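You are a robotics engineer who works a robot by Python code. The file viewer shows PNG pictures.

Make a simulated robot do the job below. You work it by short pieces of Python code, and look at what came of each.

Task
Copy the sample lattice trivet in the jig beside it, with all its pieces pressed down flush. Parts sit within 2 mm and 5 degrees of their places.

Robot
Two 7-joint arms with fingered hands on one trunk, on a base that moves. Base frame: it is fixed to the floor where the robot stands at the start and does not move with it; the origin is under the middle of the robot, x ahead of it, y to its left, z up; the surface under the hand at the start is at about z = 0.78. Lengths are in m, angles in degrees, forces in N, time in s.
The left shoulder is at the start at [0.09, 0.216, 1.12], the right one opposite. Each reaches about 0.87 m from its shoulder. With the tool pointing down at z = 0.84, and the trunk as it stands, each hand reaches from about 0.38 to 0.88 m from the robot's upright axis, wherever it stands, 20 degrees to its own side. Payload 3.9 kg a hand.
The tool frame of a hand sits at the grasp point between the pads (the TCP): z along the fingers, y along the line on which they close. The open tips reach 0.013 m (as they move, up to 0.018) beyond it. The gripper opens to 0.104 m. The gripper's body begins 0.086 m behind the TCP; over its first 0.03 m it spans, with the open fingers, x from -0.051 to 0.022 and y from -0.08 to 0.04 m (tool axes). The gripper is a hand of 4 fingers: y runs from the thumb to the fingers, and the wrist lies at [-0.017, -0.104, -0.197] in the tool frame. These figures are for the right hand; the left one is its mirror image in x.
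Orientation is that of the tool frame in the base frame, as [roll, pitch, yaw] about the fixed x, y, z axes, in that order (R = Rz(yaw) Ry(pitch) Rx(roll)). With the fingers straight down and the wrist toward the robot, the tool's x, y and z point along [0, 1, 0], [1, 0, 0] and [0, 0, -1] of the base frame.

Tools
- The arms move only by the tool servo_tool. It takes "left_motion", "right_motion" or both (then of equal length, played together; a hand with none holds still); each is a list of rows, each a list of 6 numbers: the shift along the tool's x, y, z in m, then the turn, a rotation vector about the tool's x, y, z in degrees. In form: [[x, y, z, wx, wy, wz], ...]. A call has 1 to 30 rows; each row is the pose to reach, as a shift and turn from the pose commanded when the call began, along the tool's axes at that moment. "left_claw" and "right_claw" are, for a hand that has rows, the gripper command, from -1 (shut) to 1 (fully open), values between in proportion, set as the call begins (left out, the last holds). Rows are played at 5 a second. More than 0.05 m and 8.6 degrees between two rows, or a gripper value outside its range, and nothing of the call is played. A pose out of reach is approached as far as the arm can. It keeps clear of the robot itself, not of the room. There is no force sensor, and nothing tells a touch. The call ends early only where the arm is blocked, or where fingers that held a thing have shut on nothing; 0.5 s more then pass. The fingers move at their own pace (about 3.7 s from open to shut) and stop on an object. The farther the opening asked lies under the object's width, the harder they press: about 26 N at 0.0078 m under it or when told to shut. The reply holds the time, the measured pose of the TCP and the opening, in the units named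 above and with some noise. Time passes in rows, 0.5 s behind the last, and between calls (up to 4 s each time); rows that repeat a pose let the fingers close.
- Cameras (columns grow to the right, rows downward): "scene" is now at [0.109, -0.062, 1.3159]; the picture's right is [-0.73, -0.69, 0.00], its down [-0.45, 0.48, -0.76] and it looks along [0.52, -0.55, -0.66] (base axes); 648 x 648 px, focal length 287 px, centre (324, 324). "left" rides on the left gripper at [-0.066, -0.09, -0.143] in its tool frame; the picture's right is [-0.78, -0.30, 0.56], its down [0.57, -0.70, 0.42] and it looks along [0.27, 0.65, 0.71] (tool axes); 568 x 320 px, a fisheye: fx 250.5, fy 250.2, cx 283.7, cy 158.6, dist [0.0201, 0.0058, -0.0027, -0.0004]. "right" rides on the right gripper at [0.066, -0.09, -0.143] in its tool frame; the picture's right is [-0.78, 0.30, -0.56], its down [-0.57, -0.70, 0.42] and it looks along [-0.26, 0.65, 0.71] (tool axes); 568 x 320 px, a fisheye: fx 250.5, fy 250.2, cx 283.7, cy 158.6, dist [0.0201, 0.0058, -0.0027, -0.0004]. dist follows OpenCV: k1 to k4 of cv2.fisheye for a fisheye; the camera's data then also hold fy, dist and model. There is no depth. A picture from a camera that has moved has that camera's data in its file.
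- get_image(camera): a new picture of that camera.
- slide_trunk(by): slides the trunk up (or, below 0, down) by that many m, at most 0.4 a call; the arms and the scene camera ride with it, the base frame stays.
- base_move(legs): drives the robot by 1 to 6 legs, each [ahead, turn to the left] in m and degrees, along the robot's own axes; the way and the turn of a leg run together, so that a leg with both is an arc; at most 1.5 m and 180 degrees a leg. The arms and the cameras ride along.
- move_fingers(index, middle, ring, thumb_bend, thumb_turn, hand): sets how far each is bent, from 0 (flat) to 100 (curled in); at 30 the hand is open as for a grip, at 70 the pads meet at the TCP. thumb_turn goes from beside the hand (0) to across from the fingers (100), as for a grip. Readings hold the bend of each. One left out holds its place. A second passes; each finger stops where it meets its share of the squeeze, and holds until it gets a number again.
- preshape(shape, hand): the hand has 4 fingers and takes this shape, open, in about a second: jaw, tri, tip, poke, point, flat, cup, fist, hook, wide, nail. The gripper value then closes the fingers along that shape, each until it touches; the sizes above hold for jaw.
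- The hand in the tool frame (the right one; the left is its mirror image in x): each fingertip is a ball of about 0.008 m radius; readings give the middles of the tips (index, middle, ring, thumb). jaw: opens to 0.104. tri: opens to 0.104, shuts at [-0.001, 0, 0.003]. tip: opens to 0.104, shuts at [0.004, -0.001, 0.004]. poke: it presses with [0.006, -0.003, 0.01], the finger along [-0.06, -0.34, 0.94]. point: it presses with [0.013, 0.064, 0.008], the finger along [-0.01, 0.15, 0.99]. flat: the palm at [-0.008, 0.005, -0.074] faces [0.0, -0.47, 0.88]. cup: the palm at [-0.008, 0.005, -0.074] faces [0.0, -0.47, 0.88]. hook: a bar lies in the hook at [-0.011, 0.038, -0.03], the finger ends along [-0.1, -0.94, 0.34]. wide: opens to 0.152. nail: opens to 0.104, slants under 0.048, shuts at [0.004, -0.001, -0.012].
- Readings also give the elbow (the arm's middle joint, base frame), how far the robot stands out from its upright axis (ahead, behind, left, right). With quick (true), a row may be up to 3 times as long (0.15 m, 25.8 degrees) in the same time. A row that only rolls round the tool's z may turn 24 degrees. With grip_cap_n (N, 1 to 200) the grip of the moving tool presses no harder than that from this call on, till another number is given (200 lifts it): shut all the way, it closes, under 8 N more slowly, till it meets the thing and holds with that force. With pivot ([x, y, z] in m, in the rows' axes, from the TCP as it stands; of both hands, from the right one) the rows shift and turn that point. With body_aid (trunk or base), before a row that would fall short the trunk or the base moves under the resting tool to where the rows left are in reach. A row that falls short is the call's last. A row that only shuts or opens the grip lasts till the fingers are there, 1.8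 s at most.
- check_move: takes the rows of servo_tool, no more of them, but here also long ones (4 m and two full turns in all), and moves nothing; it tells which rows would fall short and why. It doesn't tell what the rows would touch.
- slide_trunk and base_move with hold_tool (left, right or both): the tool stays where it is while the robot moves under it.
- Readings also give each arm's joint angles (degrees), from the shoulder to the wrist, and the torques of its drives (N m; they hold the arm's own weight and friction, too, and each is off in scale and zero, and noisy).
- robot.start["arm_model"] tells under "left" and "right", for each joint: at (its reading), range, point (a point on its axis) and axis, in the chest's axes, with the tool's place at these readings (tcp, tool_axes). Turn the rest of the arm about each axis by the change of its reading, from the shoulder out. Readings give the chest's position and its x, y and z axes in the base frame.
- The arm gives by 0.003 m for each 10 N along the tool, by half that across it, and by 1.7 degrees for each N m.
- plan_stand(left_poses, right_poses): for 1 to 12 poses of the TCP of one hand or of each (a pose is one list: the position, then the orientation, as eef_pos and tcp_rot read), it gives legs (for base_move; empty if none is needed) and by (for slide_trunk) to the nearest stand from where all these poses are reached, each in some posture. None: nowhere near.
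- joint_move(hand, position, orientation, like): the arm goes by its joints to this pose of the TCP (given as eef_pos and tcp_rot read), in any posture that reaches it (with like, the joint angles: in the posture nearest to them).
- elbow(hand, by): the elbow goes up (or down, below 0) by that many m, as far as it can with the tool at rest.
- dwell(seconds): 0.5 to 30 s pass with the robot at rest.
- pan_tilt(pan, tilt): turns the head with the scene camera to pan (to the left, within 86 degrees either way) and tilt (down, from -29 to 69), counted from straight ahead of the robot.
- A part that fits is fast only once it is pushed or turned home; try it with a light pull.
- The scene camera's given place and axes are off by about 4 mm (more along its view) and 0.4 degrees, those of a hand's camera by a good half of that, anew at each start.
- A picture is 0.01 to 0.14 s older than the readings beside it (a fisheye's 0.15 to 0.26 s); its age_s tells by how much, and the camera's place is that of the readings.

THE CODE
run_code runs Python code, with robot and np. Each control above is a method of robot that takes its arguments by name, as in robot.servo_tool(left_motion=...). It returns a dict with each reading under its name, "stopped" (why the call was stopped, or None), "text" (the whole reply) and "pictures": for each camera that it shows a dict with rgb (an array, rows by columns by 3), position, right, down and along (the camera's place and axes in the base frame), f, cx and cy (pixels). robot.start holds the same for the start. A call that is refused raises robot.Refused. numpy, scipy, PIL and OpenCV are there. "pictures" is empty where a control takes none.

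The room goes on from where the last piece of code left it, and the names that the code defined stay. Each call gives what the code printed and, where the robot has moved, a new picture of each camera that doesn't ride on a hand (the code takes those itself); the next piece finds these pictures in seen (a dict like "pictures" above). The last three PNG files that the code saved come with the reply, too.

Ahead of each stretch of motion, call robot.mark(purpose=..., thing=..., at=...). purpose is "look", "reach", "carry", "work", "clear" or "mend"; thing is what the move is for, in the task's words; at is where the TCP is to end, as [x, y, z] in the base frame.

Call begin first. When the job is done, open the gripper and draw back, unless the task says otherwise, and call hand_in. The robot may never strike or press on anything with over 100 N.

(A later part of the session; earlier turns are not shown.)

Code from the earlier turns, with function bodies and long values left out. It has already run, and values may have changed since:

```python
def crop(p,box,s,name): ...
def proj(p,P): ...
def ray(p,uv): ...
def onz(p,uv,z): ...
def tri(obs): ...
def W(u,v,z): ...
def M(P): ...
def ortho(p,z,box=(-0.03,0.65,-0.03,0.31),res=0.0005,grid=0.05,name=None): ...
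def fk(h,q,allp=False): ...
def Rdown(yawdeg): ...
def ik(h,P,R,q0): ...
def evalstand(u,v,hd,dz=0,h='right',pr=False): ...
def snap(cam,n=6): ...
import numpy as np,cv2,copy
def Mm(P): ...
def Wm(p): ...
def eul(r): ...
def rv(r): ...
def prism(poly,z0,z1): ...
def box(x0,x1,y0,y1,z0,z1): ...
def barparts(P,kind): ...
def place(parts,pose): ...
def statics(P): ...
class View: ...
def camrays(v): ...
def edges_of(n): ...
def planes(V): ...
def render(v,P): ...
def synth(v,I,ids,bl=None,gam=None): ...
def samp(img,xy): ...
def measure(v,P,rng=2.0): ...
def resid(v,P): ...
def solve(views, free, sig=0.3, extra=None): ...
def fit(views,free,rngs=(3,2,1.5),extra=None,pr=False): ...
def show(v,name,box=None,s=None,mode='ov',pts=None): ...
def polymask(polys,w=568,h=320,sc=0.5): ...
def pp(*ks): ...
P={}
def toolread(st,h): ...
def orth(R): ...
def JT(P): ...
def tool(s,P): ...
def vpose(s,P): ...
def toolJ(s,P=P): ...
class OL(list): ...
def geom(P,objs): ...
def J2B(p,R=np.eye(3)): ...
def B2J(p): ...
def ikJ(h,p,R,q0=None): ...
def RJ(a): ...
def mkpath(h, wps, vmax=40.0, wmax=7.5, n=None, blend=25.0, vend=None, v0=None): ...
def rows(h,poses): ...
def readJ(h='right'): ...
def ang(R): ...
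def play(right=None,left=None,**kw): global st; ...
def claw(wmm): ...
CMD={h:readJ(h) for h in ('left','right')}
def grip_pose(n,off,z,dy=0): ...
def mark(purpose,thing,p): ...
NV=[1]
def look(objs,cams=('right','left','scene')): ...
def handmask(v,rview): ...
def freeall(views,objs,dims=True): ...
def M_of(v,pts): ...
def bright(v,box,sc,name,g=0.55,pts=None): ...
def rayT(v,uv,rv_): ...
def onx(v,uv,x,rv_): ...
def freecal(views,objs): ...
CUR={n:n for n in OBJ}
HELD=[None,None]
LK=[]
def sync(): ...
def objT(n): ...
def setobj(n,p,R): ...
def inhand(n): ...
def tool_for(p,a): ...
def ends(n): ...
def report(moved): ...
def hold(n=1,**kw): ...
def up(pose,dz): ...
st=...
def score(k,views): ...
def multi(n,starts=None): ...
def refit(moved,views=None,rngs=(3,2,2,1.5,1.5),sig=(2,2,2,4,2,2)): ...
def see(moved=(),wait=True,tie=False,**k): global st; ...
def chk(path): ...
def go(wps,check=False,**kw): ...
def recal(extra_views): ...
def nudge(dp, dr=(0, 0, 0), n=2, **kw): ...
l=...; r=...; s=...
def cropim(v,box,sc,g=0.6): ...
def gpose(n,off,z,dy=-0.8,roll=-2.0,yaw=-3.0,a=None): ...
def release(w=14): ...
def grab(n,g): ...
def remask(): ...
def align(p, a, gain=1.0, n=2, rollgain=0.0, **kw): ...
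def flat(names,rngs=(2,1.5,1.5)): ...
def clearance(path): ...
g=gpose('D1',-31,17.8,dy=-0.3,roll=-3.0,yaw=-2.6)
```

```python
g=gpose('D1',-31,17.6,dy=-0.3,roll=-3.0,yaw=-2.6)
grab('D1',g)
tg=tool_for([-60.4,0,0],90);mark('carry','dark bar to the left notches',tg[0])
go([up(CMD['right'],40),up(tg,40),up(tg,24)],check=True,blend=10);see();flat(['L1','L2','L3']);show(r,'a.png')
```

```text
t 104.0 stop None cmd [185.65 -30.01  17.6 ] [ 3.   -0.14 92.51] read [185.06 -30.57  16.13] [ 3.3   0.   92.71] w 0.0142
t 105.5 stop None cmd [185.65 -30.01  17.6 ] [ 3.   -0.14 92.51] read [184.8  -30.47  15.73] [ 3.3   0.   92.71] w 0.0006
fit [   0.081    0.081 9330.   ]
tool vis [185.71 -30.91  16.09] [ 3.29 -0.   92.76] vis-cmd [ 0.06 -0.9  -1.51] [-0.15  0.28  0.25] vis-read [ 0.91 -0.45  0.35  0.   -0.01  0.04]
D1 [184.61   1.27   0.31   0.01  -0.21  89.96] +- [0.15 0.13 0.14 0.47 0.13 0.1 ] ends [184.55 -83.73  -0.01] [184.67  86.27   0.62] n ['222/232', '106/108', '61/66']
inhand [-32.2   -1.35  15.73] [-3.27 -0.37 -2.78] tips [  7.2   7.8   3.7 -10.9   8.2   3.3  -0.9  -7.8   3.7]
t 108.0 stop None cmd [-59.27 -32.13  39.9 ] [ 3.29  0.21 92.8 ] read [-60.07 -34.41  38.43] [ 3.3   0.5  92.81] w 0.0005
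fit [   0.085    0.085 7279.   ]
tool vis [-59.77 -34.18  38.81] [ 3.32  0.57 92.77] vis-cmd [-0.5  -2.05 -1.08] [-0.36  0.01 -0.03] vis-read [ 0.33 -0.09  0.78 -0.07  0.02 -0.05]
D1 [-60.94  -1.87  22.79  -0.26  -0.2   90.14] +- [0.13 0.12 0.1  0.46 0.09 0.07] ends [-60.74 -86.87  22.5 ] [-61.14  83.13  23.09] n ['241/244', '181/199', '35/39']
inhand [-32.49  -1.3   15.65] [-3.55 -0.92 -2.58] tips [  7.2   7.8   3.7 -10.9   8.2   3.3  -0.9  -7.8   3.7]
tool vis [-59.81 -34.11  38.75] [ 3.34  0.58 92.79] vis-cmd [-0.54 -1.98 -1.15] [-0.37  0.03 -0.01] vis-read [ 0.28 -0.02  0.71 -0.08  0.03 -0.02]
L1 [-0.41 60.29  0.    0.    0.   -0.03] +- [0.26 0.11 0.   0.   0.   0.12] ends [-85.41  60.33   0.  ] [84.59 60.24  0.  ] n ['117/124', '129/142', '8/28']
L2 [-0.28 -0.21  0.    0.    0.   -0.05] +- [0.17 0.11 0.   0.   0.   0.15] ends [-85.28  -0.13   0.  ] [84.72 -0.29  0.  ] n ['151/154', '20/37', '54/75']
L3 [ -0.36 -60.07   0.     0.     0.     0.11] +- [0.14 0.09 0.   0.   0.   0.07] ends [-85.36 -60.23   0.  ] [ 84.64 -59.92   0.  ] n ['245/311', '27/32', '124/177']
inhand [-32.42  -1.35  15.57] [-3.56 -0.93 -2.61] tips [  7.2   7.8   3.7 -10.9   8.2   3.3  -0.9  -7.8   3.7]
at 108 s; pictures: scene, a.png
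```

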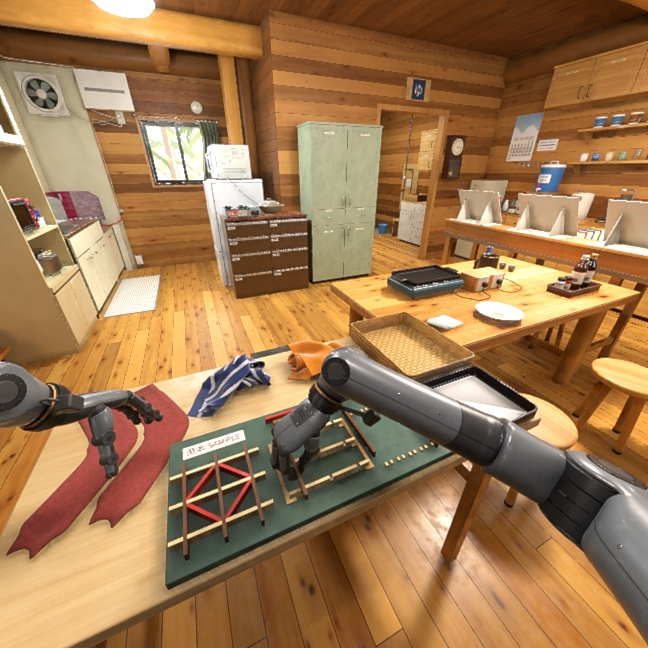

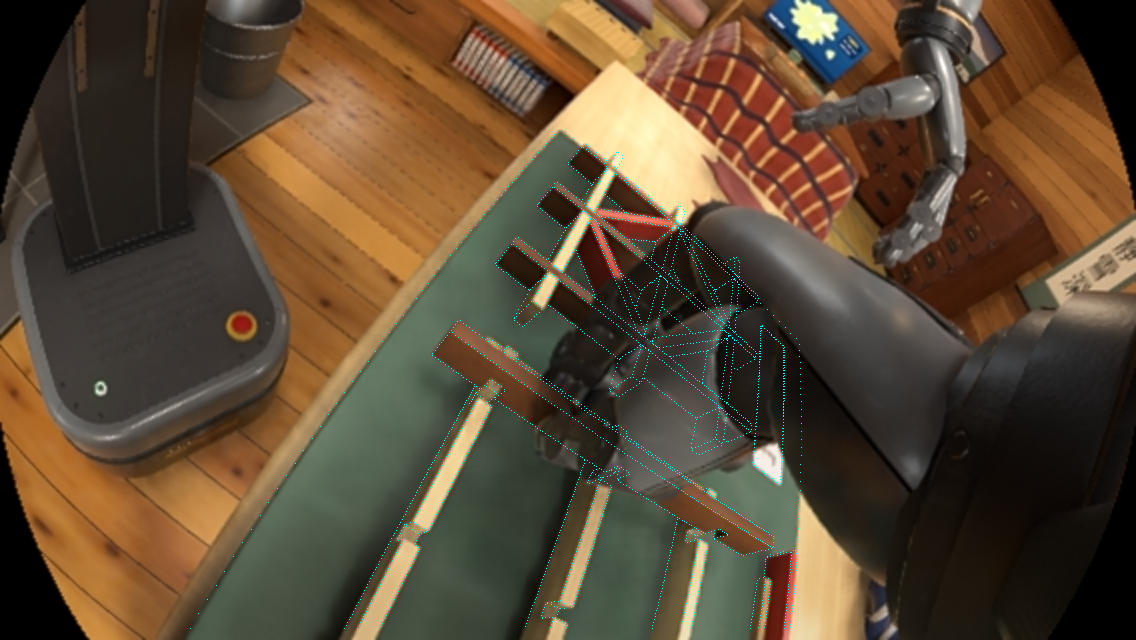

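```python
align([-60.37,0,20.2],90,gain=0.75);see()
```

```text
t 109.1 stop None cmd [-58.9  -30.69  37.39] [ 3.3   0.36 92.7 ] read [-60.36 -32.46  35.23] [ 3.3   0.6  92.91] w 0.0005
fit [   0.082    0.082 7251.   ]
tool vis [-59.27 -32.41  36.74] [ 3.35  0.58 92.81] vis-cmd [-0.37 -1.73 -0.65] [-0.22  0.04  0.12] vis-read [ 1.22 -0.01  1.41  0.12  0.05  0.  ]
D1 [-60.46  -0.15  20.77  -0.16  -0.22  90.15] +- [0.14 0.13 0.1  0.47 0.09 0.07] ends [-60.23 -85.15  20.44] [-60.68  84.84  21.1 ] n ['235/243', '181/199', '33/39']
inhand [-32.44  -1.31  15.6 ] [-3.48 -0.95 -2.61] tips [  7.2   7.8   3.7 -10.9   8.2   3.3  -0.9  -7.8   3.7]
at 110 s; pictures: scene
```

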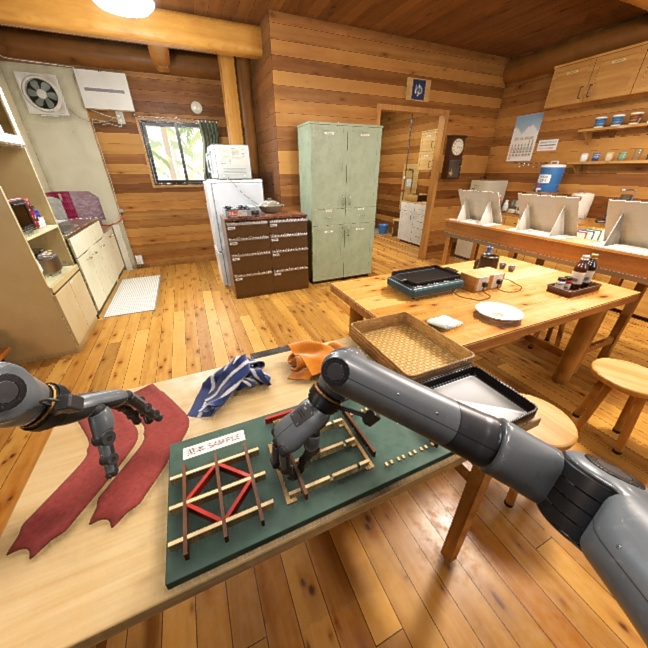

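```python
nudge([0.08,0.05,-6],[0,0,-0.08],n=3);see(['L1','L2','L3'])
```

```text
t 110.5 stop None cmd [-58.87 -30.64  31.39] [ 3.3   0.36 92.62] read [-59.36 -32.25  31.03] [ 3.3   0.7  92.81] w 0.0005
fit [   0.082    0.082 7231.   ]
tool vis [-59.36 -32.    31.14] [ 3.35  0.62 92.82] vis-cmd [-0.5  -1.36 -0.24] [-0.26  0.05  0.21] vis-read [-0.    0.25  0.01  0.08  0.06  0.01]
D1 [-60.21   0.08  15.17   0.05  -0.33  89.5 ] +- [0.15 0.14 0.12 0.48 0.09 0.07] ends [-60.95 -84.91  14.68] [-59.47  85.08  15.66] n ['219/240', '170/200', '36/37']
L1 [-0.28 60.27 -0.07 -0.23  0.02 -0.04] +- [0.3  0.26 0.25 0.85 0.25 0.15] ends [-85.28  60.33  -0.04] [84.72 60.21 -0.1 ] n ['104/123', '131/141', '7/22']
L2 [-0.38 -0.13 -0.27 -0.33  0.13  0.04] +- [0.28 0.34 0.54 0.48 0.5  0.33] ends [-85.38  -0.2   -0.09] [84.62 -0.07 -0.46] n ['149/152', '18/33', '58/76']
L3 [ -0.39 -60.02  -0.19  -0.12   0.09   0.11] +- [0.2  0.17 0.38 0.35 0.29 0.11] ends [-85.39 -60.19  -0.05] [ 84.61 -59.85  -0.33] n ['261/320', '29/32', '130/179']
inhand [-32.25  -1.65  15.56] [-3.26 -1.14 -3.26] tips [  6.6   8.9   4.1 -10.9   8.2   3.3  -0.9  -7.8   3.7]
at 111 s; pictures: scene
```

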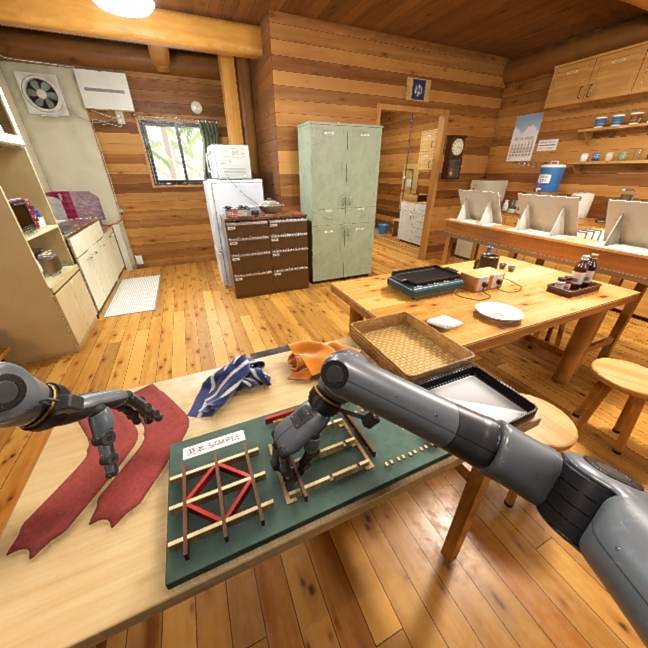

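```python
LB={'L1':([-0.4,60.29,0],-0.03),'L2':([-0.38,-0.18,0],-0.02),'L3':([-0.34,-60.12,0],0.06)}
def resetL():
    for n,(p_,a_) in LB.items(): setobj(n,p_,eul([0,0,a_]))
def notches(n):
    p_,R_=objT(n);print(n,'notches',[(p_+R_[:,0]*k*60).round(2) for k in (-1,0,1)])
resetL()
nudge([-0.13,0,-3.8],[0.15,0,0.55],n=3);see();notches('D1')
```

```text
t 111.9 stop None cmd [-58.69 -30.67  27.51] [ 3.29  0.21 93.17] read [-59.86 -32.36  27.23] [ 3.3   0.7  93.41] w 0.0005
fit [   0.082    0.082 7223.   ]
tool vis [-59.4  -31.66  27.21] [ 3.33  0.63 93.29] vis-cmd [-0.71 -0.99 -0.3 ] [-0.42  0.02  0.13] vis-read [ 0.42  0.79 -0.03  0.07  0.03 -0.12]
D1 [-60.44   0.47  11.18  -0.24  -0.31  89.97] +- [0.15 0.14 0.1  0.51 0.09 0.07] ends [-60.48 -84.53  10.71] [-60.4   85.46  11.64] n ['212/229', '173/190', '36/39']
inhand [-32.31  -1.72  15.6 ] [-3.53 -1.13 -3.26] tips [  6.6   8.9   4.1 -10.9   8.2   3.3  -0.9  -7.8   3.7]
D1 notches [array([-60.47, -59.53,  10.85]), array([-60.44,   0.47,  11.18]), array([-60.41,  60.47,  11.51])]
at 112 s; pictures: scene
```

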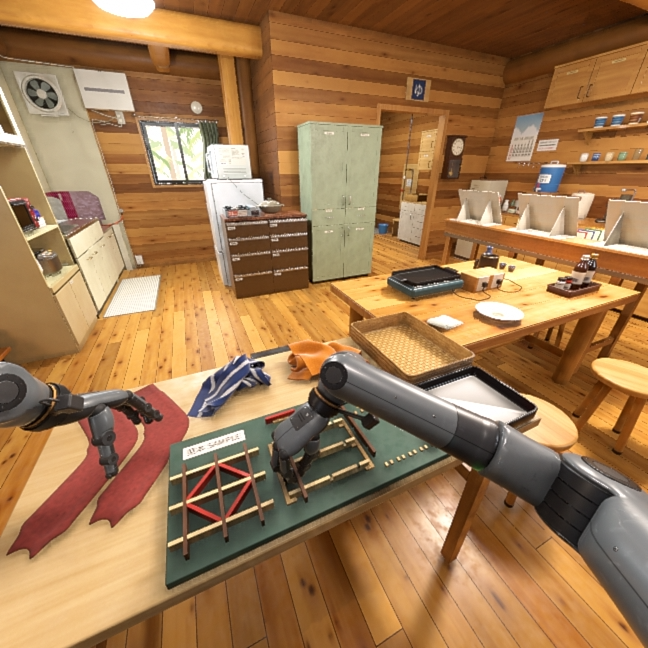

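```python
nudge([0,-0.42,-0.9]);see();notches('D1');flat(['L1','L2','L3'])
```

```text
t 112.9 stop None cmd [-58.69 -31.09  26.61] [ 3.29  0.21 93.17] read [-60.12 -32.25  25.43] [ 3.3   0.7  93.41] w 0.0005
fit [   0.086    0.086 7252.   ]
tool vis [-59.16 -31.86  25.77] [ 3.25  0.58 93.28] vis-cmd [-0.47 -0.77 -0.84] [-0.36 -0.06  0.11] vis-read [ 0.87  0.35  0.33  0.13 -0.05 -0.13]
D1 [-59.82  -0.05  10.28  -0.21  -0.35  90.01] +- [0.16 0.15 0.11 0.54 0.09 0.07] ends [-59.81 -85.05   9.77] [-59.83  84.95  10.79] n ['209/230', '168/181', '34/39']
inhand [-31.95  -2.02  15.08] [-3.42 -1.1  -3.22] tips [  6.6   8.9   4.1 -10.9   8.2   3.3  -0.9  -7.8   3.7]
D1 notches [array([-59.81, -60.05,   9.92]), array([-59.82,  -0.05,  10.28]), array([-59.83,  59.95,  10.64])]
tool vis [-59.03 -31.84  25.82] [ 3.26  0.6  93.31] vis-cmd [-0.34 -0.75 -0.79] [-0.39 -0.05  0.14] vis-read [ 1.    0.37  0.39  0.1  -0.04 -0.1 ]
L1 [-0.56 60.29  0.    0.    0.   -0.  ] +- [0.27 0.11 0.   0.   0.   0.12] ends [-85.56  60.29   0.  ] [84.44 60.28  0.  ] n ['117/126', '135/140', '5/15']
L2 [-0.04 -0.16  0.    0.    0.   -0.05] +- [0.15 0.11 0.   0.   0.   0.15] ends [-85.04  -0.09   0.  ] [84.96 -0.23  0.  ] n ['148/153', '22/31', '57/74']
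L3 [  0.01 -60.05   0.     0.     0.     0.17] +- [0.14 0.09 0.   0.   0.   0.06] ends [-84.99 -60.3    0.  ] [ 85.01 -59.8    0.  ] n ['300/332', '25/26', '130/176']
inhand [-31.95  -1.91  15.12] [-3.43 -1.13 -3.24] tips [  6.6   8.9   4.1 -10.9   8.2   3.3  -0.9  -7.8   3.7]
at 113 s; pictures: scene
```

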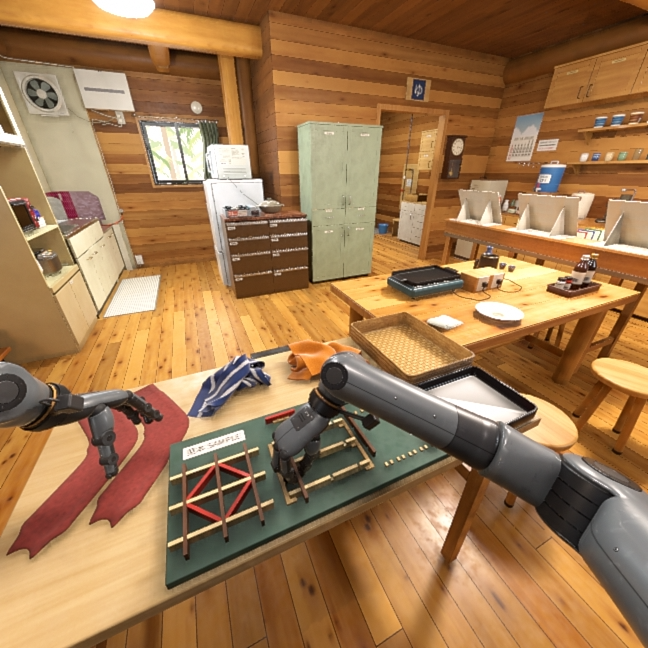

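```python
def joint(held,flats,rngs=(1.5,1.5,1.5)):
    for n in flats:
        q=P[CUR[n]];k='%s_%d'%(n,NV[0]);P[k]=np.array([q[0],q[1],0,0,0,q[5]]);r.objs[r.objs.index(CUR[n])]=k;CUR[n]=k
    for g_ in rngs:
        f={'v_'+v.name:(np.zeros(6),[.8,.8,1.,.15,.15,.15]) for v in (r,l,s)}
        for n in held: f[CUR[n]]=(P[CUR[n]].copy(),(2,2,2,4,2,2))
        for n in flats: f[CUR[n]]=(P[CUR[n]].copy(),(1,1,0,0,0,1))
        fit([r,l,s],f,rngs=(g_,))
    report(list(held)+list(flats))
LS=['L1','L2','L3']
joint(['D1'],LS);notches('D1')
show(r,'a.png',(205,150,275,230),mode='syn');show(r,'b.png',(325,230,395,300),mode='syn');show(l,'c.png',(420,80,530,175),mode='syn')
```

```text
tool vis [-58.64 -31.84  25.91] [ 3.31  0.63 93.32] vis-cmd [ 0.05 -0.75 -0.7 ] [-0.42 -0.    0.15] vis-read [ 1.39  0.36  0.47  0.07  0.02 -0.1 ]
D1 [-59.58   0.19  10.04  -0.21  -0.35  89.98] +- [0.17 0.14 0.12 0.53 0.09 0.07] ends [-59.61 -84.81   9.52] [-59.56  85.19  10.56] n ['212/230', '169/181', '34/37']
L1 [-0.38 60.3   0.    0.    0.   -0.01] +- [0.29 0.11 0.   0.   0.   0.12] ends [-85.38  60.32   0.  ] [84.62 60.28  0.  ] n ['116/123', '139/143', '5/15']
L2 [ 0.32 -0.15  0.    0.    0.   -0.05] +- [0.18 0.11 0.   0.   0.   0.15] ends [-84.68  -0.07   0.  ] [85.32 -0.23  0.  ] n ['149/153', '23/31', '57/75']
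L3 [  0.32 -60.04   0.     0.     0.     0.17] +- [0.16 0.09 0.   0.   0.   0.06] ends [-84.68 -60.28   0.  ] [ 85.32 -59.79   0.  ] n ['298/332', '23/24', '130/177']
inhand [-32.21  -1.81  15.44] [-3.48 -1.17 -3.27] tips [  6.6   8.9   4.1 -10.9   8.2   3.3  -0.9  -7.8   3.7]
D1 notches [array([-59.6 , -59.81,   9.67]), array([-59.58,   0.19,  10.04]), array([-59.57,  60.19,  10.41])]
at 113 s; pictures: a.png, b.png, c.png
```

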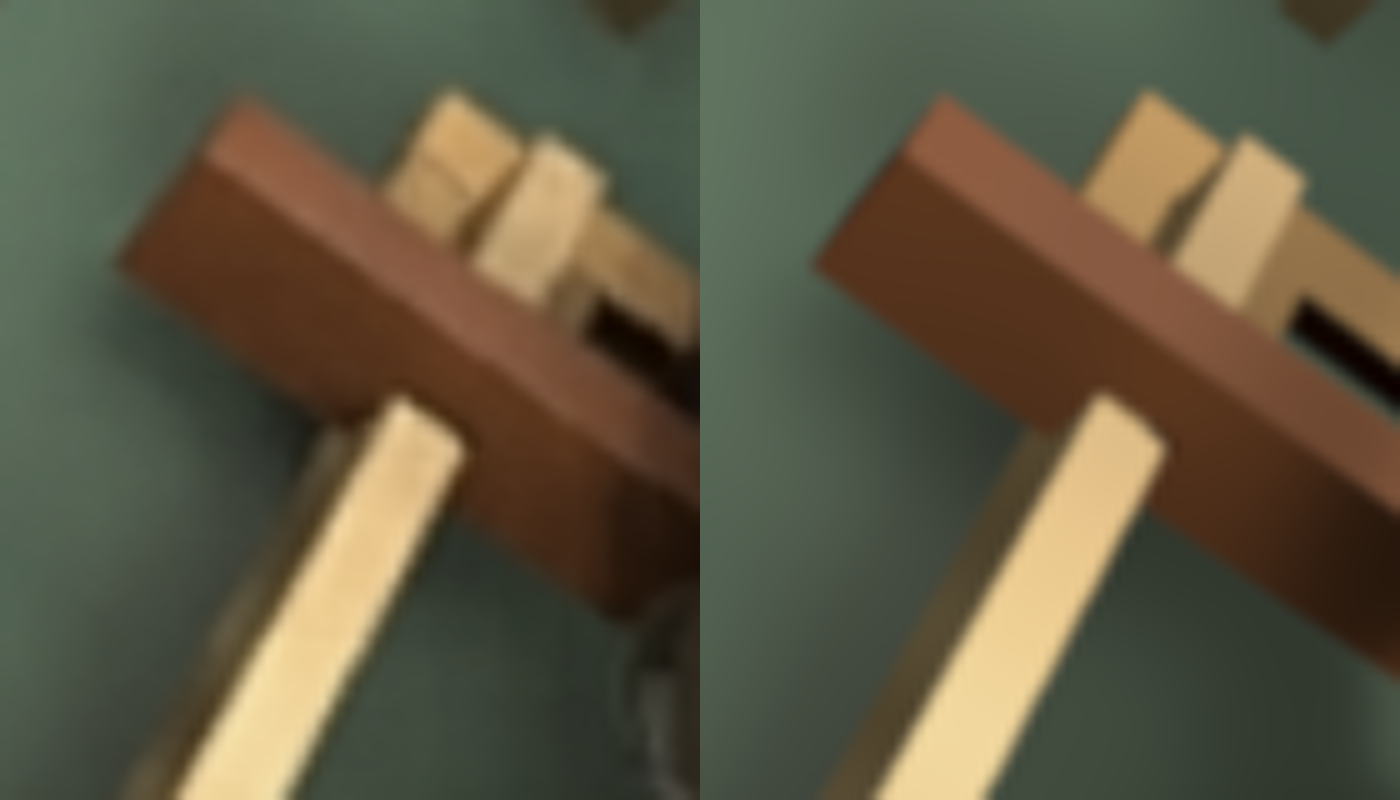

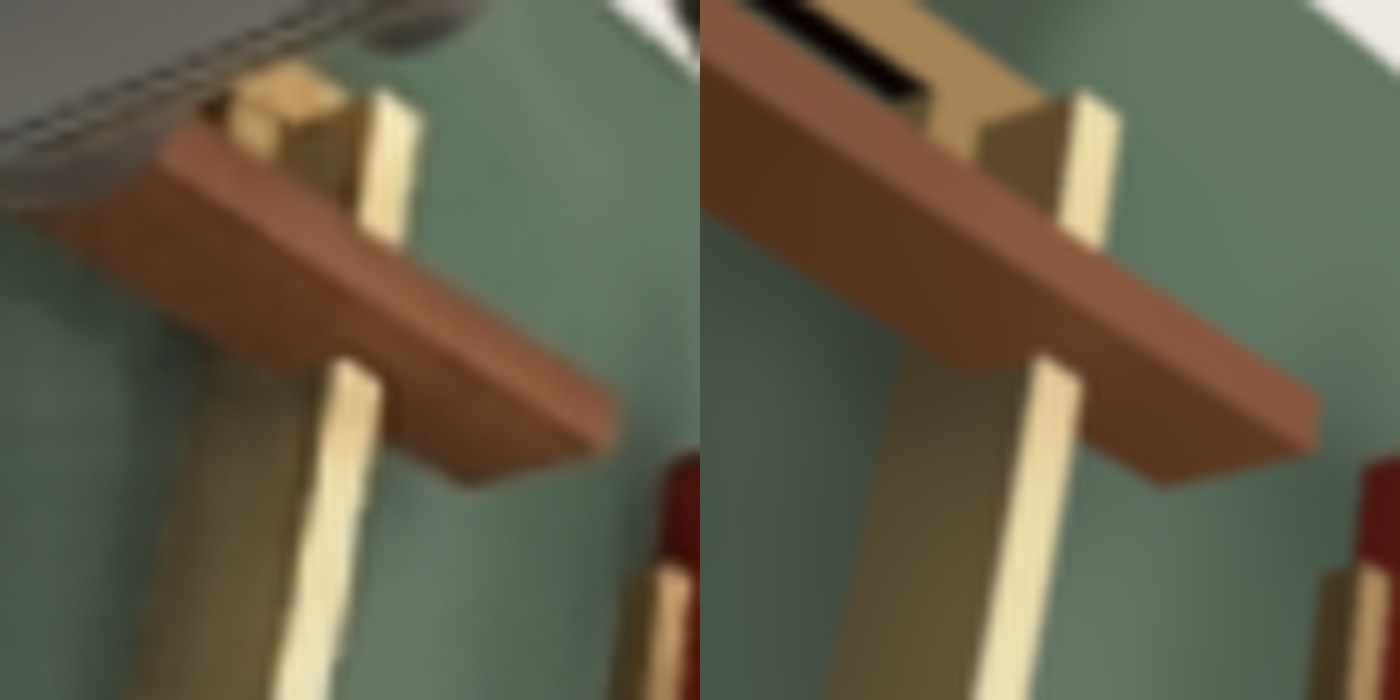

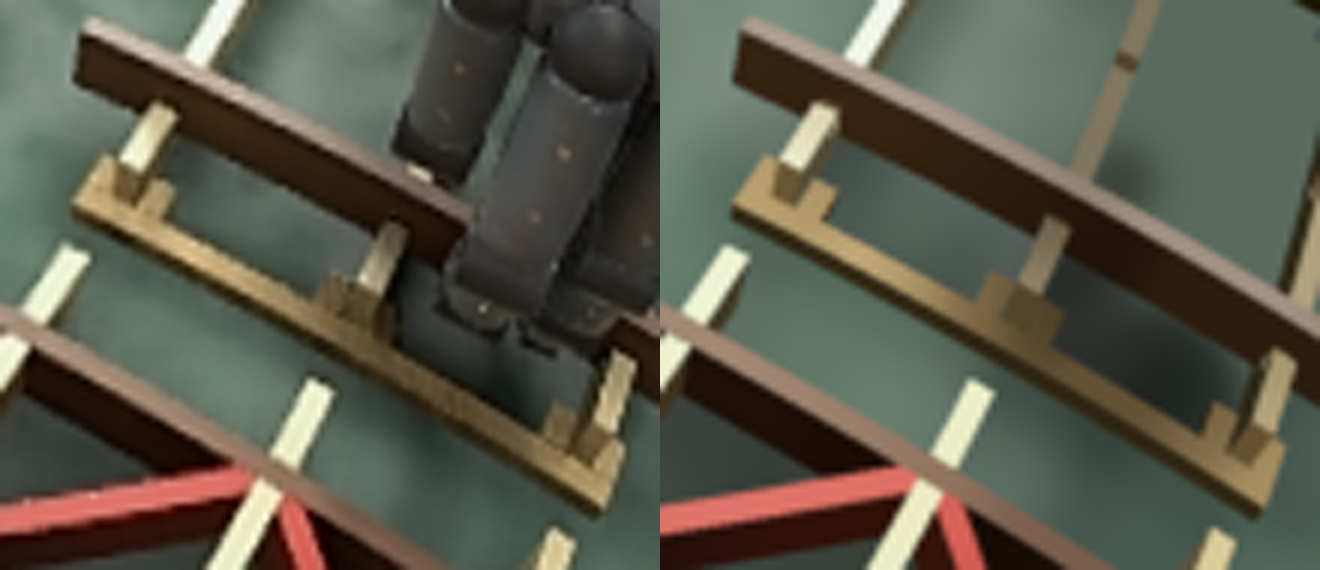

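```python
import io,contextlib
def seej(flats=LS,**k):
    with contextlib.redirect_stdout(io.StringIO()): see(**k)
    joint([HELD[0]] if HELD[0] else [],flats)
    if HELD[0] and HELD[0][0]=='D': notches(HELD[0])
    print('torques',st['right_joint torques'])
nudge([-0.8,-0.1,-0.3]);seej()
```

```text
t 114.0 stop None cmd [-59.49 -31.19  26.31] [ 3.29  0.21 93.17] read [-60.07 -33.65  25.03] [ 3.3   0.7  93.41] w 0.0005
tool vis [-59.53 -32.89  25.76] [ 3.34  0.6  93.33] vis-cmd [-0.05 -1.7  -0.54] [-0.39  0.03  0.16] vis-read [ 0.45  0.71  0.73  0.1   0.05 -0.08]
D1 [-60.45  -0.76  10.06  -0.11  -0.61  89.91] +- [0.17 0.14 0.12 0.54 0.09 0.07] ends [-60.59 -85.75   9.16] [-60.32  84.24  10.96] n ['201/226', '170/179', '33/36']
L1 [-0.4  60.02  0.    0.    0.   -0.05] +- [0.29 0.11 0.   0.   0.   0.12] ends [-85.4   60.09   0.  ] [84.6  59.95  0.  ] n ['120/127', '132/139', '5/11']
L2 [ 0.38 -1.06  0.    0.    0.    0.01] +- [0.18 0.13 0.   0.   0.   0.17] ends [-84.62  -1.08   0.  ] [85.38 -1.04  0.  ] n ['110/154', '19/32', '55/71']
L3 [  0.33 -61.18   0.     0.     0.     0.05] +- [0.17 0.1  0.   0.   0.   0.07] ends [-84.67 -61.26   0.  ] [ 85.33 -61.1    0.  ] n ['225/328', '22/23', '134/175']
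inhand [-32.3   -1.85  15.28] [-3.41 -1.4  -3.35] tips [  6.6   8.9   4.1 -10.9   8.2   3.3  -0.9  -7.8   3.7]
D1 notches [array([-60.55, -60.76,   9.42]), array([-60.45,  -0.76,  10.06]), array([-60.36,  59.24,  10.7 ])]
torques [14.44, 2.56, 8.24, 4.23, 0.04, 0.27, 0.01]
at 114 s; pictures: scene
```

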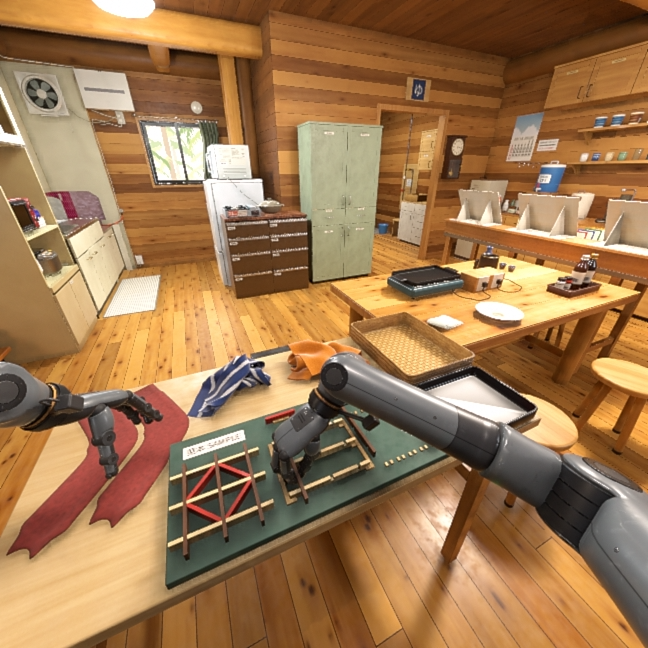

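```python
nudge([0.8,0.05,0.0]);seej()
```

```text
t 114.9 stop None cmd [-58.69 -31.14  26.31] [ 3.29  0.21 93.17] read [-59.98 -33.61  25.03] [ 3.3   0.7  93.41] w 0.0005
tool vis [-59.52 -32.89  25.77] [ 3.35  0.6  93.33] vis-cmd [-0.83 -1.75 -0.54] [-0.4   0.04  0.17] vis-read [ 0.46  0.72  0.73  0.09  0.06 -0.08]
D1 [-60.45  -0.77  10.06  -0.09  -0.62  89.92] +- [0.17 0.14 0.12 0.53 0.09 0.07] ends [-60.57 -85.76   9.15] [-60.32  84.23  10.98] n ['203/226', '168/179', '33/36']
L1 [-0.38 60.01  0.    0.    0.   -0.05] +- [0.29 0.11 0.   0.   0.   0.12] ends [-85.38  60.09   0.  ] [84.62 59.93  0.  ] n ['115/127', '132/139', '5/11']
L2 [ 0.4  -1.06  0.    0.    0.    0.01] +- [0.19 0.13 0.   0.   0.   0.17] ends [-84.6   -1.07   0.  ] [85.4  -1.05  0.  ] n ['108/154', '19/32', '54/72']
L3 [  0.35 -61.18   0.     0.     0.     0.05] +- [0.17 0.1  0.   0.   0.   0.07] ends [-84.65 -61.25   0.  ] [ 85.35 -61.11   0.  ] n ['226/328', '22/24', '133/175']
inhand [-32.28  -1.84  15.28] [-3.4  -1.42 -3.34] tips [  6.6   8.9   4.1 -10.9   8.2   3.3  -0.9  -7.8   3.7]
D1 notches [array([-60.54, -60.76,   9.42]), array([-60.45,  -0.77,  10.06]), array([-60.36,  59.23,  10.71])]
torques [14.59, 2.47, 8.57, 4.46, 0.05, 0.31, 0.01]
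at 115 s; pictures: scene
```

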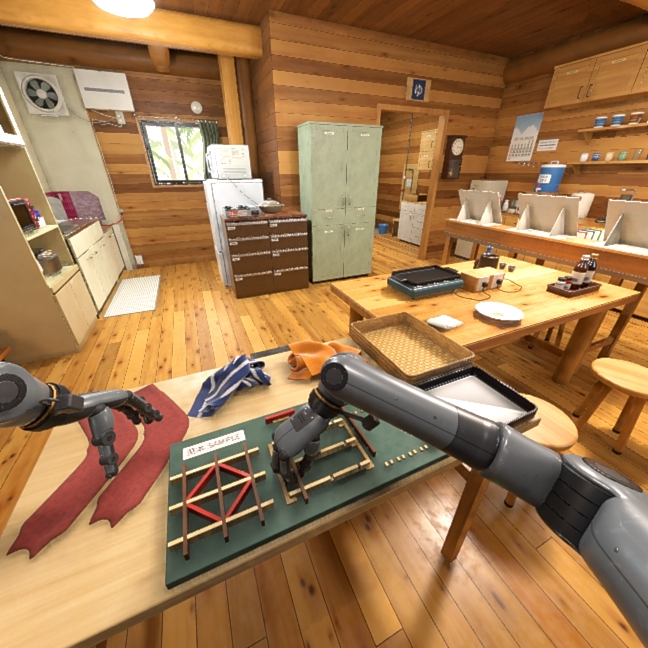

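```python
def segdata(a,b):
    ks=[k[0] for k in LK if a<=int(k[0].name[1:])<=b]
    return np.array([k.cmd['right'][0] for k in ks]),np.array([toolJ(k)[0] for k in ks]),ks
print(r.name)
SEG=[(25,32),(36,45),(49,55),(59,65)]
for k in LK[-18:]: print(k[0].name,k[0].cmd['right'][0].round(2),toolJ(k[0])[0].round(2))
for step in (0.5,1.0,1.5):
  out=[]
  for th in range(0,90,5):
    Rf=eul([0,0,th]);tot=[]
    for a,b in SEG:
        c,v,_=segdata(a,b);c=c@Rf;v=v@Rf
        for ax in (0,1):
            tot.append(min(np.var(v[:,ax]-np.floor(c[:,ax]/step+ph)*step) for ph in np.arange(0,1,.02)))
    out.append(round(float(np.sqrt(np.mean(tot))),2))
  print(step,out)
print([np.std((segdata(a,b)[1]-segdata(a,b)[0]),axis=0).round(2) for a,b in SEG])
```

```text
r65
r48 [-171.27  102.11   17.8 ] [-171.79  102.24   18.74]
r49 [27.23 59.31 29.3 ] [26.1  59.56 28.95]
r50 [28.19 59.19 26.85] [26.36 59.7  25.97]
r51 [29.04 59.04 26.35] [27.26 59.43 25.75]
r52 [29.14 59.04 23.15] [27.56 59.6  22.09]
r53 [27.98 58.57 19.65] [27.47 59.3  19.28]
r54 [26.98 58.27 18.95] [27.27 59.28 18.3 ]
r55 [26.18 57.97 19.1 ] [26.68 59.18 18.18]
r56 [26.18 57.97 19.1 ] [25.89 58.05 17.96]
r57 [185.44 -30.1   35.96] [185.77 -29.04  36.41]
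r58 [185.65 -30.01  17.6 ] [185.71 -30.91  16.09]
r59 [-59.27 -32.13  39.9 ] [-59.81 -34.11  38.75]
r60 [-58.9  -30.69  37.39] [-59.27 -32.41  36.74]
r61 [-58.87 -30.64  31.39] [-59.36 -32.    31.14]
r62 [-58.69 -30.67  27.51] [-59.4  -31.66  27.21]
r63 [-58.69 -31.09  26.61] [-58.64 -31.84  25.91]
r64 [-59.49 -31.19  26.31] [-59.53 -32.89  25.76]
r65 [-58.69 -31.14  26.31] [-59.52 -32.89  25.77]
0.5 [0.43, 0.41, 0.4, 0.4, 0.4, 0.4, 0.42, 0.41, 0.39, 0.4, 0.39, 0.39, 0.4, 0.41, 0.39, 0.41, 0.41, 0.4]
1.0 [0.42, 0.43, 0.43, 0.43, 0.42, 0.41, 0.4, 0.4, 0.42, 0.41, 0.37, 0.39, 0.4, 0.4, 0.37, 0.35, 0.37, 0.37]
1.5 [0.43, 0.46, 0.46, 0.46, 0.45, 0.48, 0.48, 0.48, 0.45, 0.45, 0.48, 0.46, 0.45, 0.43, 0.42, 0.45, 0.45, 0.43]
[array([0.31, 0.45, 0.27]), array([0.27, 0.3 , 0.23]), array([0.9 , 0.32, 0.25]), array([0.3 , 0.42, 0.28])]
at 115 s; pictures: none, as the robot has not moved
```

```python
nudge([0.8,0.1,0.0]);seej()
```

```text
t 115.9 stop None cmd [-57.89 -31.04  26.31] [ 3.29  0.21 93.17] read [-59.82 -31.69  25.83] [ 3.3   0.7  93.41] w 0.0005
tool vis [-58.77 -31.93  25.78] [ 3.32  0.65 93.33] vis-cmd [-0.88 -0.89 -0.53] [-0.44  0.01  0.16] vis-read [-1.14  0.56  0.94  0.05  0.02 -0.08]
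D1 [-59.68   0.11   9.85  -0.34  -0.36  89.94] +- [0.17 0.14 0.11 0.54 0.09 0.08] ends [-59.77 -84.89   9.32] [-59.59  85.11  10.38] n ['207/228', '176/192', '31/34']
L1 [ 0.01 60.17  0.    0.    0.   -0.08] +- [0.31 0.11 0.   0.   0.   0.12] ends [-84.99  60.29   0.  ] [85.01 60.05  0.  ] n ['117/124', '135/141', '9/16']
L2 [ 0.56 -0.03  0.    0.    0.   -0.05] +- [0.18 0.11 0.   0.   0.   0.15] ends [-84.44   0.04   0.  ] [85.56 -0.1   0.  ] n ['147/151', '24/32', '55/73']
L3 [  0.49 -59.99   0.     0.     0.     0.11] +- [0.16 0.09 0.   0.   0.   0.06] ends [-84.51 -60.14   0.  ] [ 85.49 -59.83   0.  ] n ['282/332', '25/26', '133/178']
inhand [-32.22  -1.85  15.48] [-3.61 -1.2  -3.33] tips [  6.6   8.9   4.1 -10.9   8.2   3.3  -0.9  -7.8   3.7]
D1 notches [array([-59.75, -59.89,   9.48]), array([-59.68,   0.11,   9.85]), array([-59.62,  60.11,  10.22])]
torques [14.3, 2.74, 8.52, 4.43, 0.01, 0.35, 0.02]
at 116 s; pictures: scene
```

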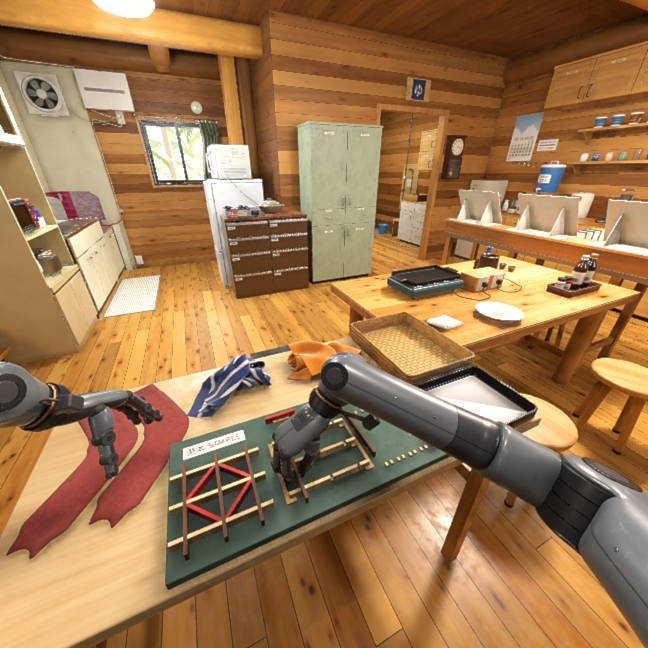

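```python
nudge([0,0,-3.2],n=3);seej()
```

```text
t 117.2 stop None cmd [-57.89 -31.04  23.11] [ 3.29  0.21 93.17] read [-58.72 -31.22  22.43] [ 3.3   0.7  93.41] w 0.0005
tool vis [-58.36 -31.8   22.98] [ 3.33  0.61 93.34] vis-cmd [-0.47 -0.76 -0.13] [-0.41  0.02  0.17] vis-read [ 0.36 -0.58  0.55  0.08  0.03 -0.08]
D1 [-59.26   0.28   7.56  -0.09  -1.17  89.79] +- [0.17 0.14 0.12 0.52 0.09 0.07] ends [-59.58 -84.7    5.82] [-58.94  85.26   9.3 ] n ['203/224', '166/176', '30/36']
L1 [-0.29 60.1   0.    0.    0.   -0.05] +- [0.39 0.11 0.   0.   0.   0.12] ends [-85.29  60.18   0.  ] [84.71 60.03  0.  ] n ['115/119', '136/142', '7/14']
L2 [ 0.48  0.06  0.    0.    0.   -0.08] +- [0.18 0.11 0.   0.   0.   0.14] ends [-84.52   0.18   0.  ] [85.48 -0.07  0.  ] n ['148/152', '26/32', '52/70']
L3 [  0.4  -59.85   0.     0.     0.     0.06] +- [0.16 0.09 0.   0.   0.   0.06] ends [-84.6  -59.94   0.  ] [ 85.4  -59.77   0.  ] n ['301/339', '25/26', '125/178']
inhand [-32.24  -1.84  14.99] [-3.38 -1.99 -3.44] tips [  6.6   8.9   4.1 -10.9   8.2   3.3  -0.9  -7.8   3.7]
D1 notches [array([-59.48, -59.71,   6.33]), array([-59.26,   0.28,   7.56]), array([-59.03,  60.27,   8.79])]
torques [14.62, 2.83, 8.52, 4.48, 0.01, 0.32, 0.02]
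at 118 s; pictures: scene
```

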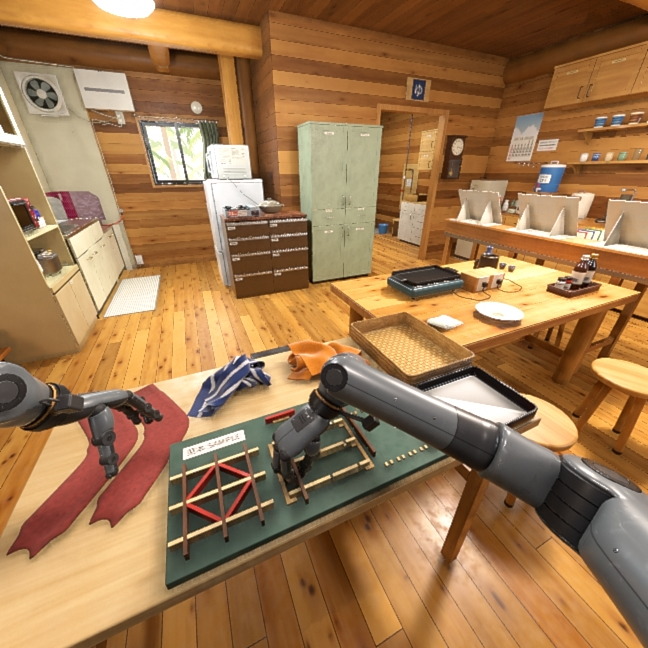

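```python
nudge([-1.4,0,0.2],[0,0,0.3],n=3);seej()
```

```text
t 118.4 stop None cmd [-59.12 -31.04  23.31] [ 3.29  0.21 93.47] read [-59.8  -33.53  22.53] [ 3.3   0.7  93.41] w 0.0006
tool vis [-59.63 -32.17  22.85] [ 3.31  0.65 93.32] vis-cmd [-0.52 -1.13 -0.46] [-0.44 -0.   -0.15] vis-read [ 0.17  1.36  0.31  0.05  0.02 -0.1 ]
D1 [-60.36  -0.03   7.42   0.21  -1.04  89.69] +- [0.17 0.14 0.12 0.52 0.09 0.07] ends [-60.81 -85.02   5.87] [-59.9   84.95   8.97] n ['202/227', '165/172', '30/35']
L1 [-0.1  60.13  0.    0.    0.   -0.06] +- [0.29 0.11 0.   0.   0.   0.12] ends [-85.1   60.22   0.  ] [84.9  60.04  0.  ] n ['124/128', '132/139', '5/9']
L2 [-0.04 -0.01  0.    0.    0.   -0.09] +- [0.18 0.11 0.   0.   0.   0.15] ends [-85.04   0.12   0.  ] [84.96 -0.15  0.  ] n ['151/154', '26/32', '50/69']
L3 [ -0.44 -59.98   0.     0.     0.     0.03] +- [0.16 0.09 0.   0.   0.   0.06] ends [-85.44 -60.02   0.  ] [ 84.56 -59.94   0.  ] n ['290/334', '20/21', '137/176']
inhand [-32.29  -2.01  14.97] [-3.06 -1.9  -3.52] tips [  7.1   7.7   3.7 -10.9   8.2   3.3  -0.9  -7.8   3.7]
D1 notches [array([-60.68, -60.02,   6.33]), array([-60.36,  -0.03,   7.42]), array([-60.04,  59.96,   8.51])]
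torques [14.74, 2.57, 8.54, 4.28, 0.04, 0.38, -0.01]
at 119 s; pictures: scene
```

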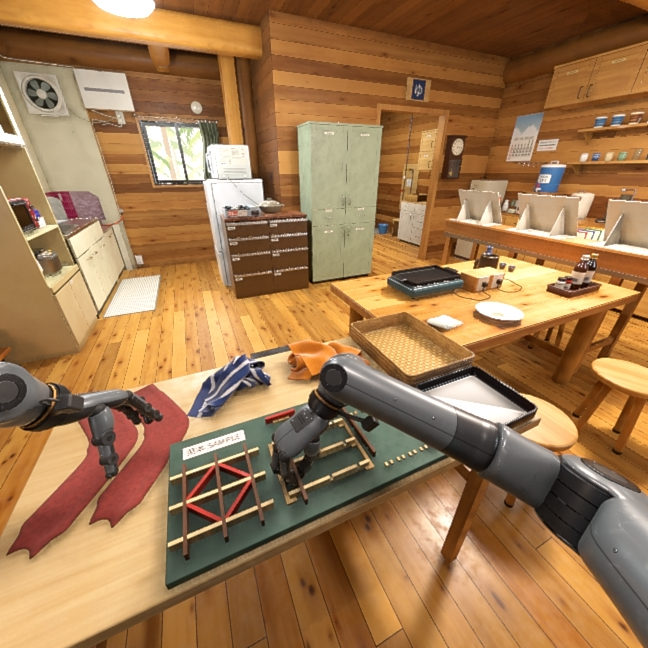

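```python
nudge([0,0,-2.2],[-0.7,0,0.25],n=3);seej()
```

```text
t 119.8 stop None cmd [-58.98 -30.85  21.5 ] [ 3.33  0.91 93.72] read [-60.51 -31.11  19.93] [ 3.7   1.1  93.91] w 0.0006
tool vis [-59.9  -31.92  20.28] [ 3.6   1.08 93.84] vis-cmd [-0.92 -1.07 -1.22] [-0.19  0.26  0.12] vis-read [ 0.6  -0.81  0.35  0.02 -0.1  -0.07]
D1 [-60.79   0.06   4.83   0.79  -0.73  89.95] +- [0.16 0.14 0.11 0.47 0.09 0.07] ends [-60.86 -84.93   3.74] [-60.72  85.05   5.92] n ['202/218', '156/166', '30/37']
L1 [-0.32 60.1   0.    0.    0.   -0.08] +- [0.28 0.11 0.   0.   0.   0.12] ends [-85.32  60.21   0.  ] [84.68 59.98  0.  ] n ['124/130', '135/142', '6/13']
L2 [-0.44 -0.01  0.    0.    0.   -0.1 ] +- [0.17 0.11 0.   0.   0.   0.14] ends [-85.44   0.13   0.  ] [84.56 -0.16  0.  ] n ['151/152', '24/32', '52/72']
L3 [ -0.48 -59.93   0.     0.     0.     0.03] +- [0.15 0.09 0.   0.   0.   0.06] ends [-85.48 -59.97   0.  ] [ 84.52 -59.89   0.  ] n ['293/339', '21/22', '140/182']
inhand [-32.26  -2.18  14.74] [-2.73 -2.05 -3.77] tips [  7.1   7.7   3.7 -11.4   7.1   3.2  -0.9  -7.8   3.7]
D1 notches [array([-60.84, -59.93,   4.06]), array([-60.79,   0.06,   4.83]), array([-60.75,  60.06,   5.6 ])]
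torques [14.77, 2.31, 8.55, 4.27, 0.07, 0.38, -0.01]
at 120 s; pictures: scene
```

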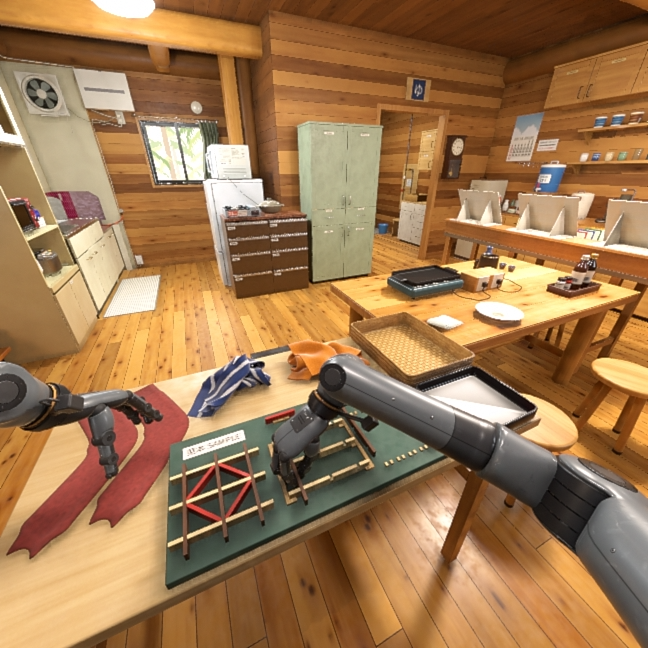

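```python
nudge([0.4,0,-5.0],[-0.7,-0.3,0],n=3);seej()
```

```text
t 121.3 stop None cmd [-58.66 -30.66  16.89] [ 3.08  1.63 93.71] read [-60.45 -30.98  16.03] [ 3.4   1.8  93.81] w 0.0006
tool vis [-59.45 -31.15  16.02] [ 3.4   1.82 93.82] vis-cmd [-0.79 -0.49 -0.88] [-0.21  0.31  0.1 ] vis-read [ 1.05 -0.04 -0.22 -0.02 -0.   -0.09]
D1 [-60.35   0.44   0.1    0.51   0.07  89.94] +- [0.14 0.14 0.11 0.43 0.09 0.07] ends [-60.44 -84.56   0.21] [-60.27  85.44  -0.01] n ['214/216', '147/157', '35/41']
L1 [-0.46 60.39  0.    0.    0.    0.  ] +- [0.23 0.11 0.   0.   0.   0.11] ends [-85.46  60.39   0.  ] [84.54 60.39  0.  ] n ['138/142', '143/149', '8/11']
L2 [-0.31  0.35  0.    0.    0.   -0.03] +- [0.16 0.11 0.   0.   0.   0.14] ends [-85.31   0.39   0.  ] [84.68  0.31  0.  ] n ['147/153', '26/31', '51/74']
L3 [ -0.42 -59.64   0.     0.     0.     0.05] +- [0.15 0.09 0.   0.   0.   0.06] ends [-85.42 -59.72   0.  ] [ 84.58 -59.56   0.  ] n ['311/356', '21/21', '125/175']
inhand [-32.07  -2.09  14.81] [-2.76 -1.97 -3.78] tips [  7.1   7.7   3.7 -11.9   7.9   3.2  -0.9  -7.8   3.7]
D1 notches [array([-60.42, -59.56,   0.18]), array([-60.35,   0.44,   0.1 ]), array([-60.29,  60.44,   0.02])]
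torques [14.98, 2.76, 8.81, 4.43, -0.08, 0.5, -0.04]
at 122 s; pictures: scene
```

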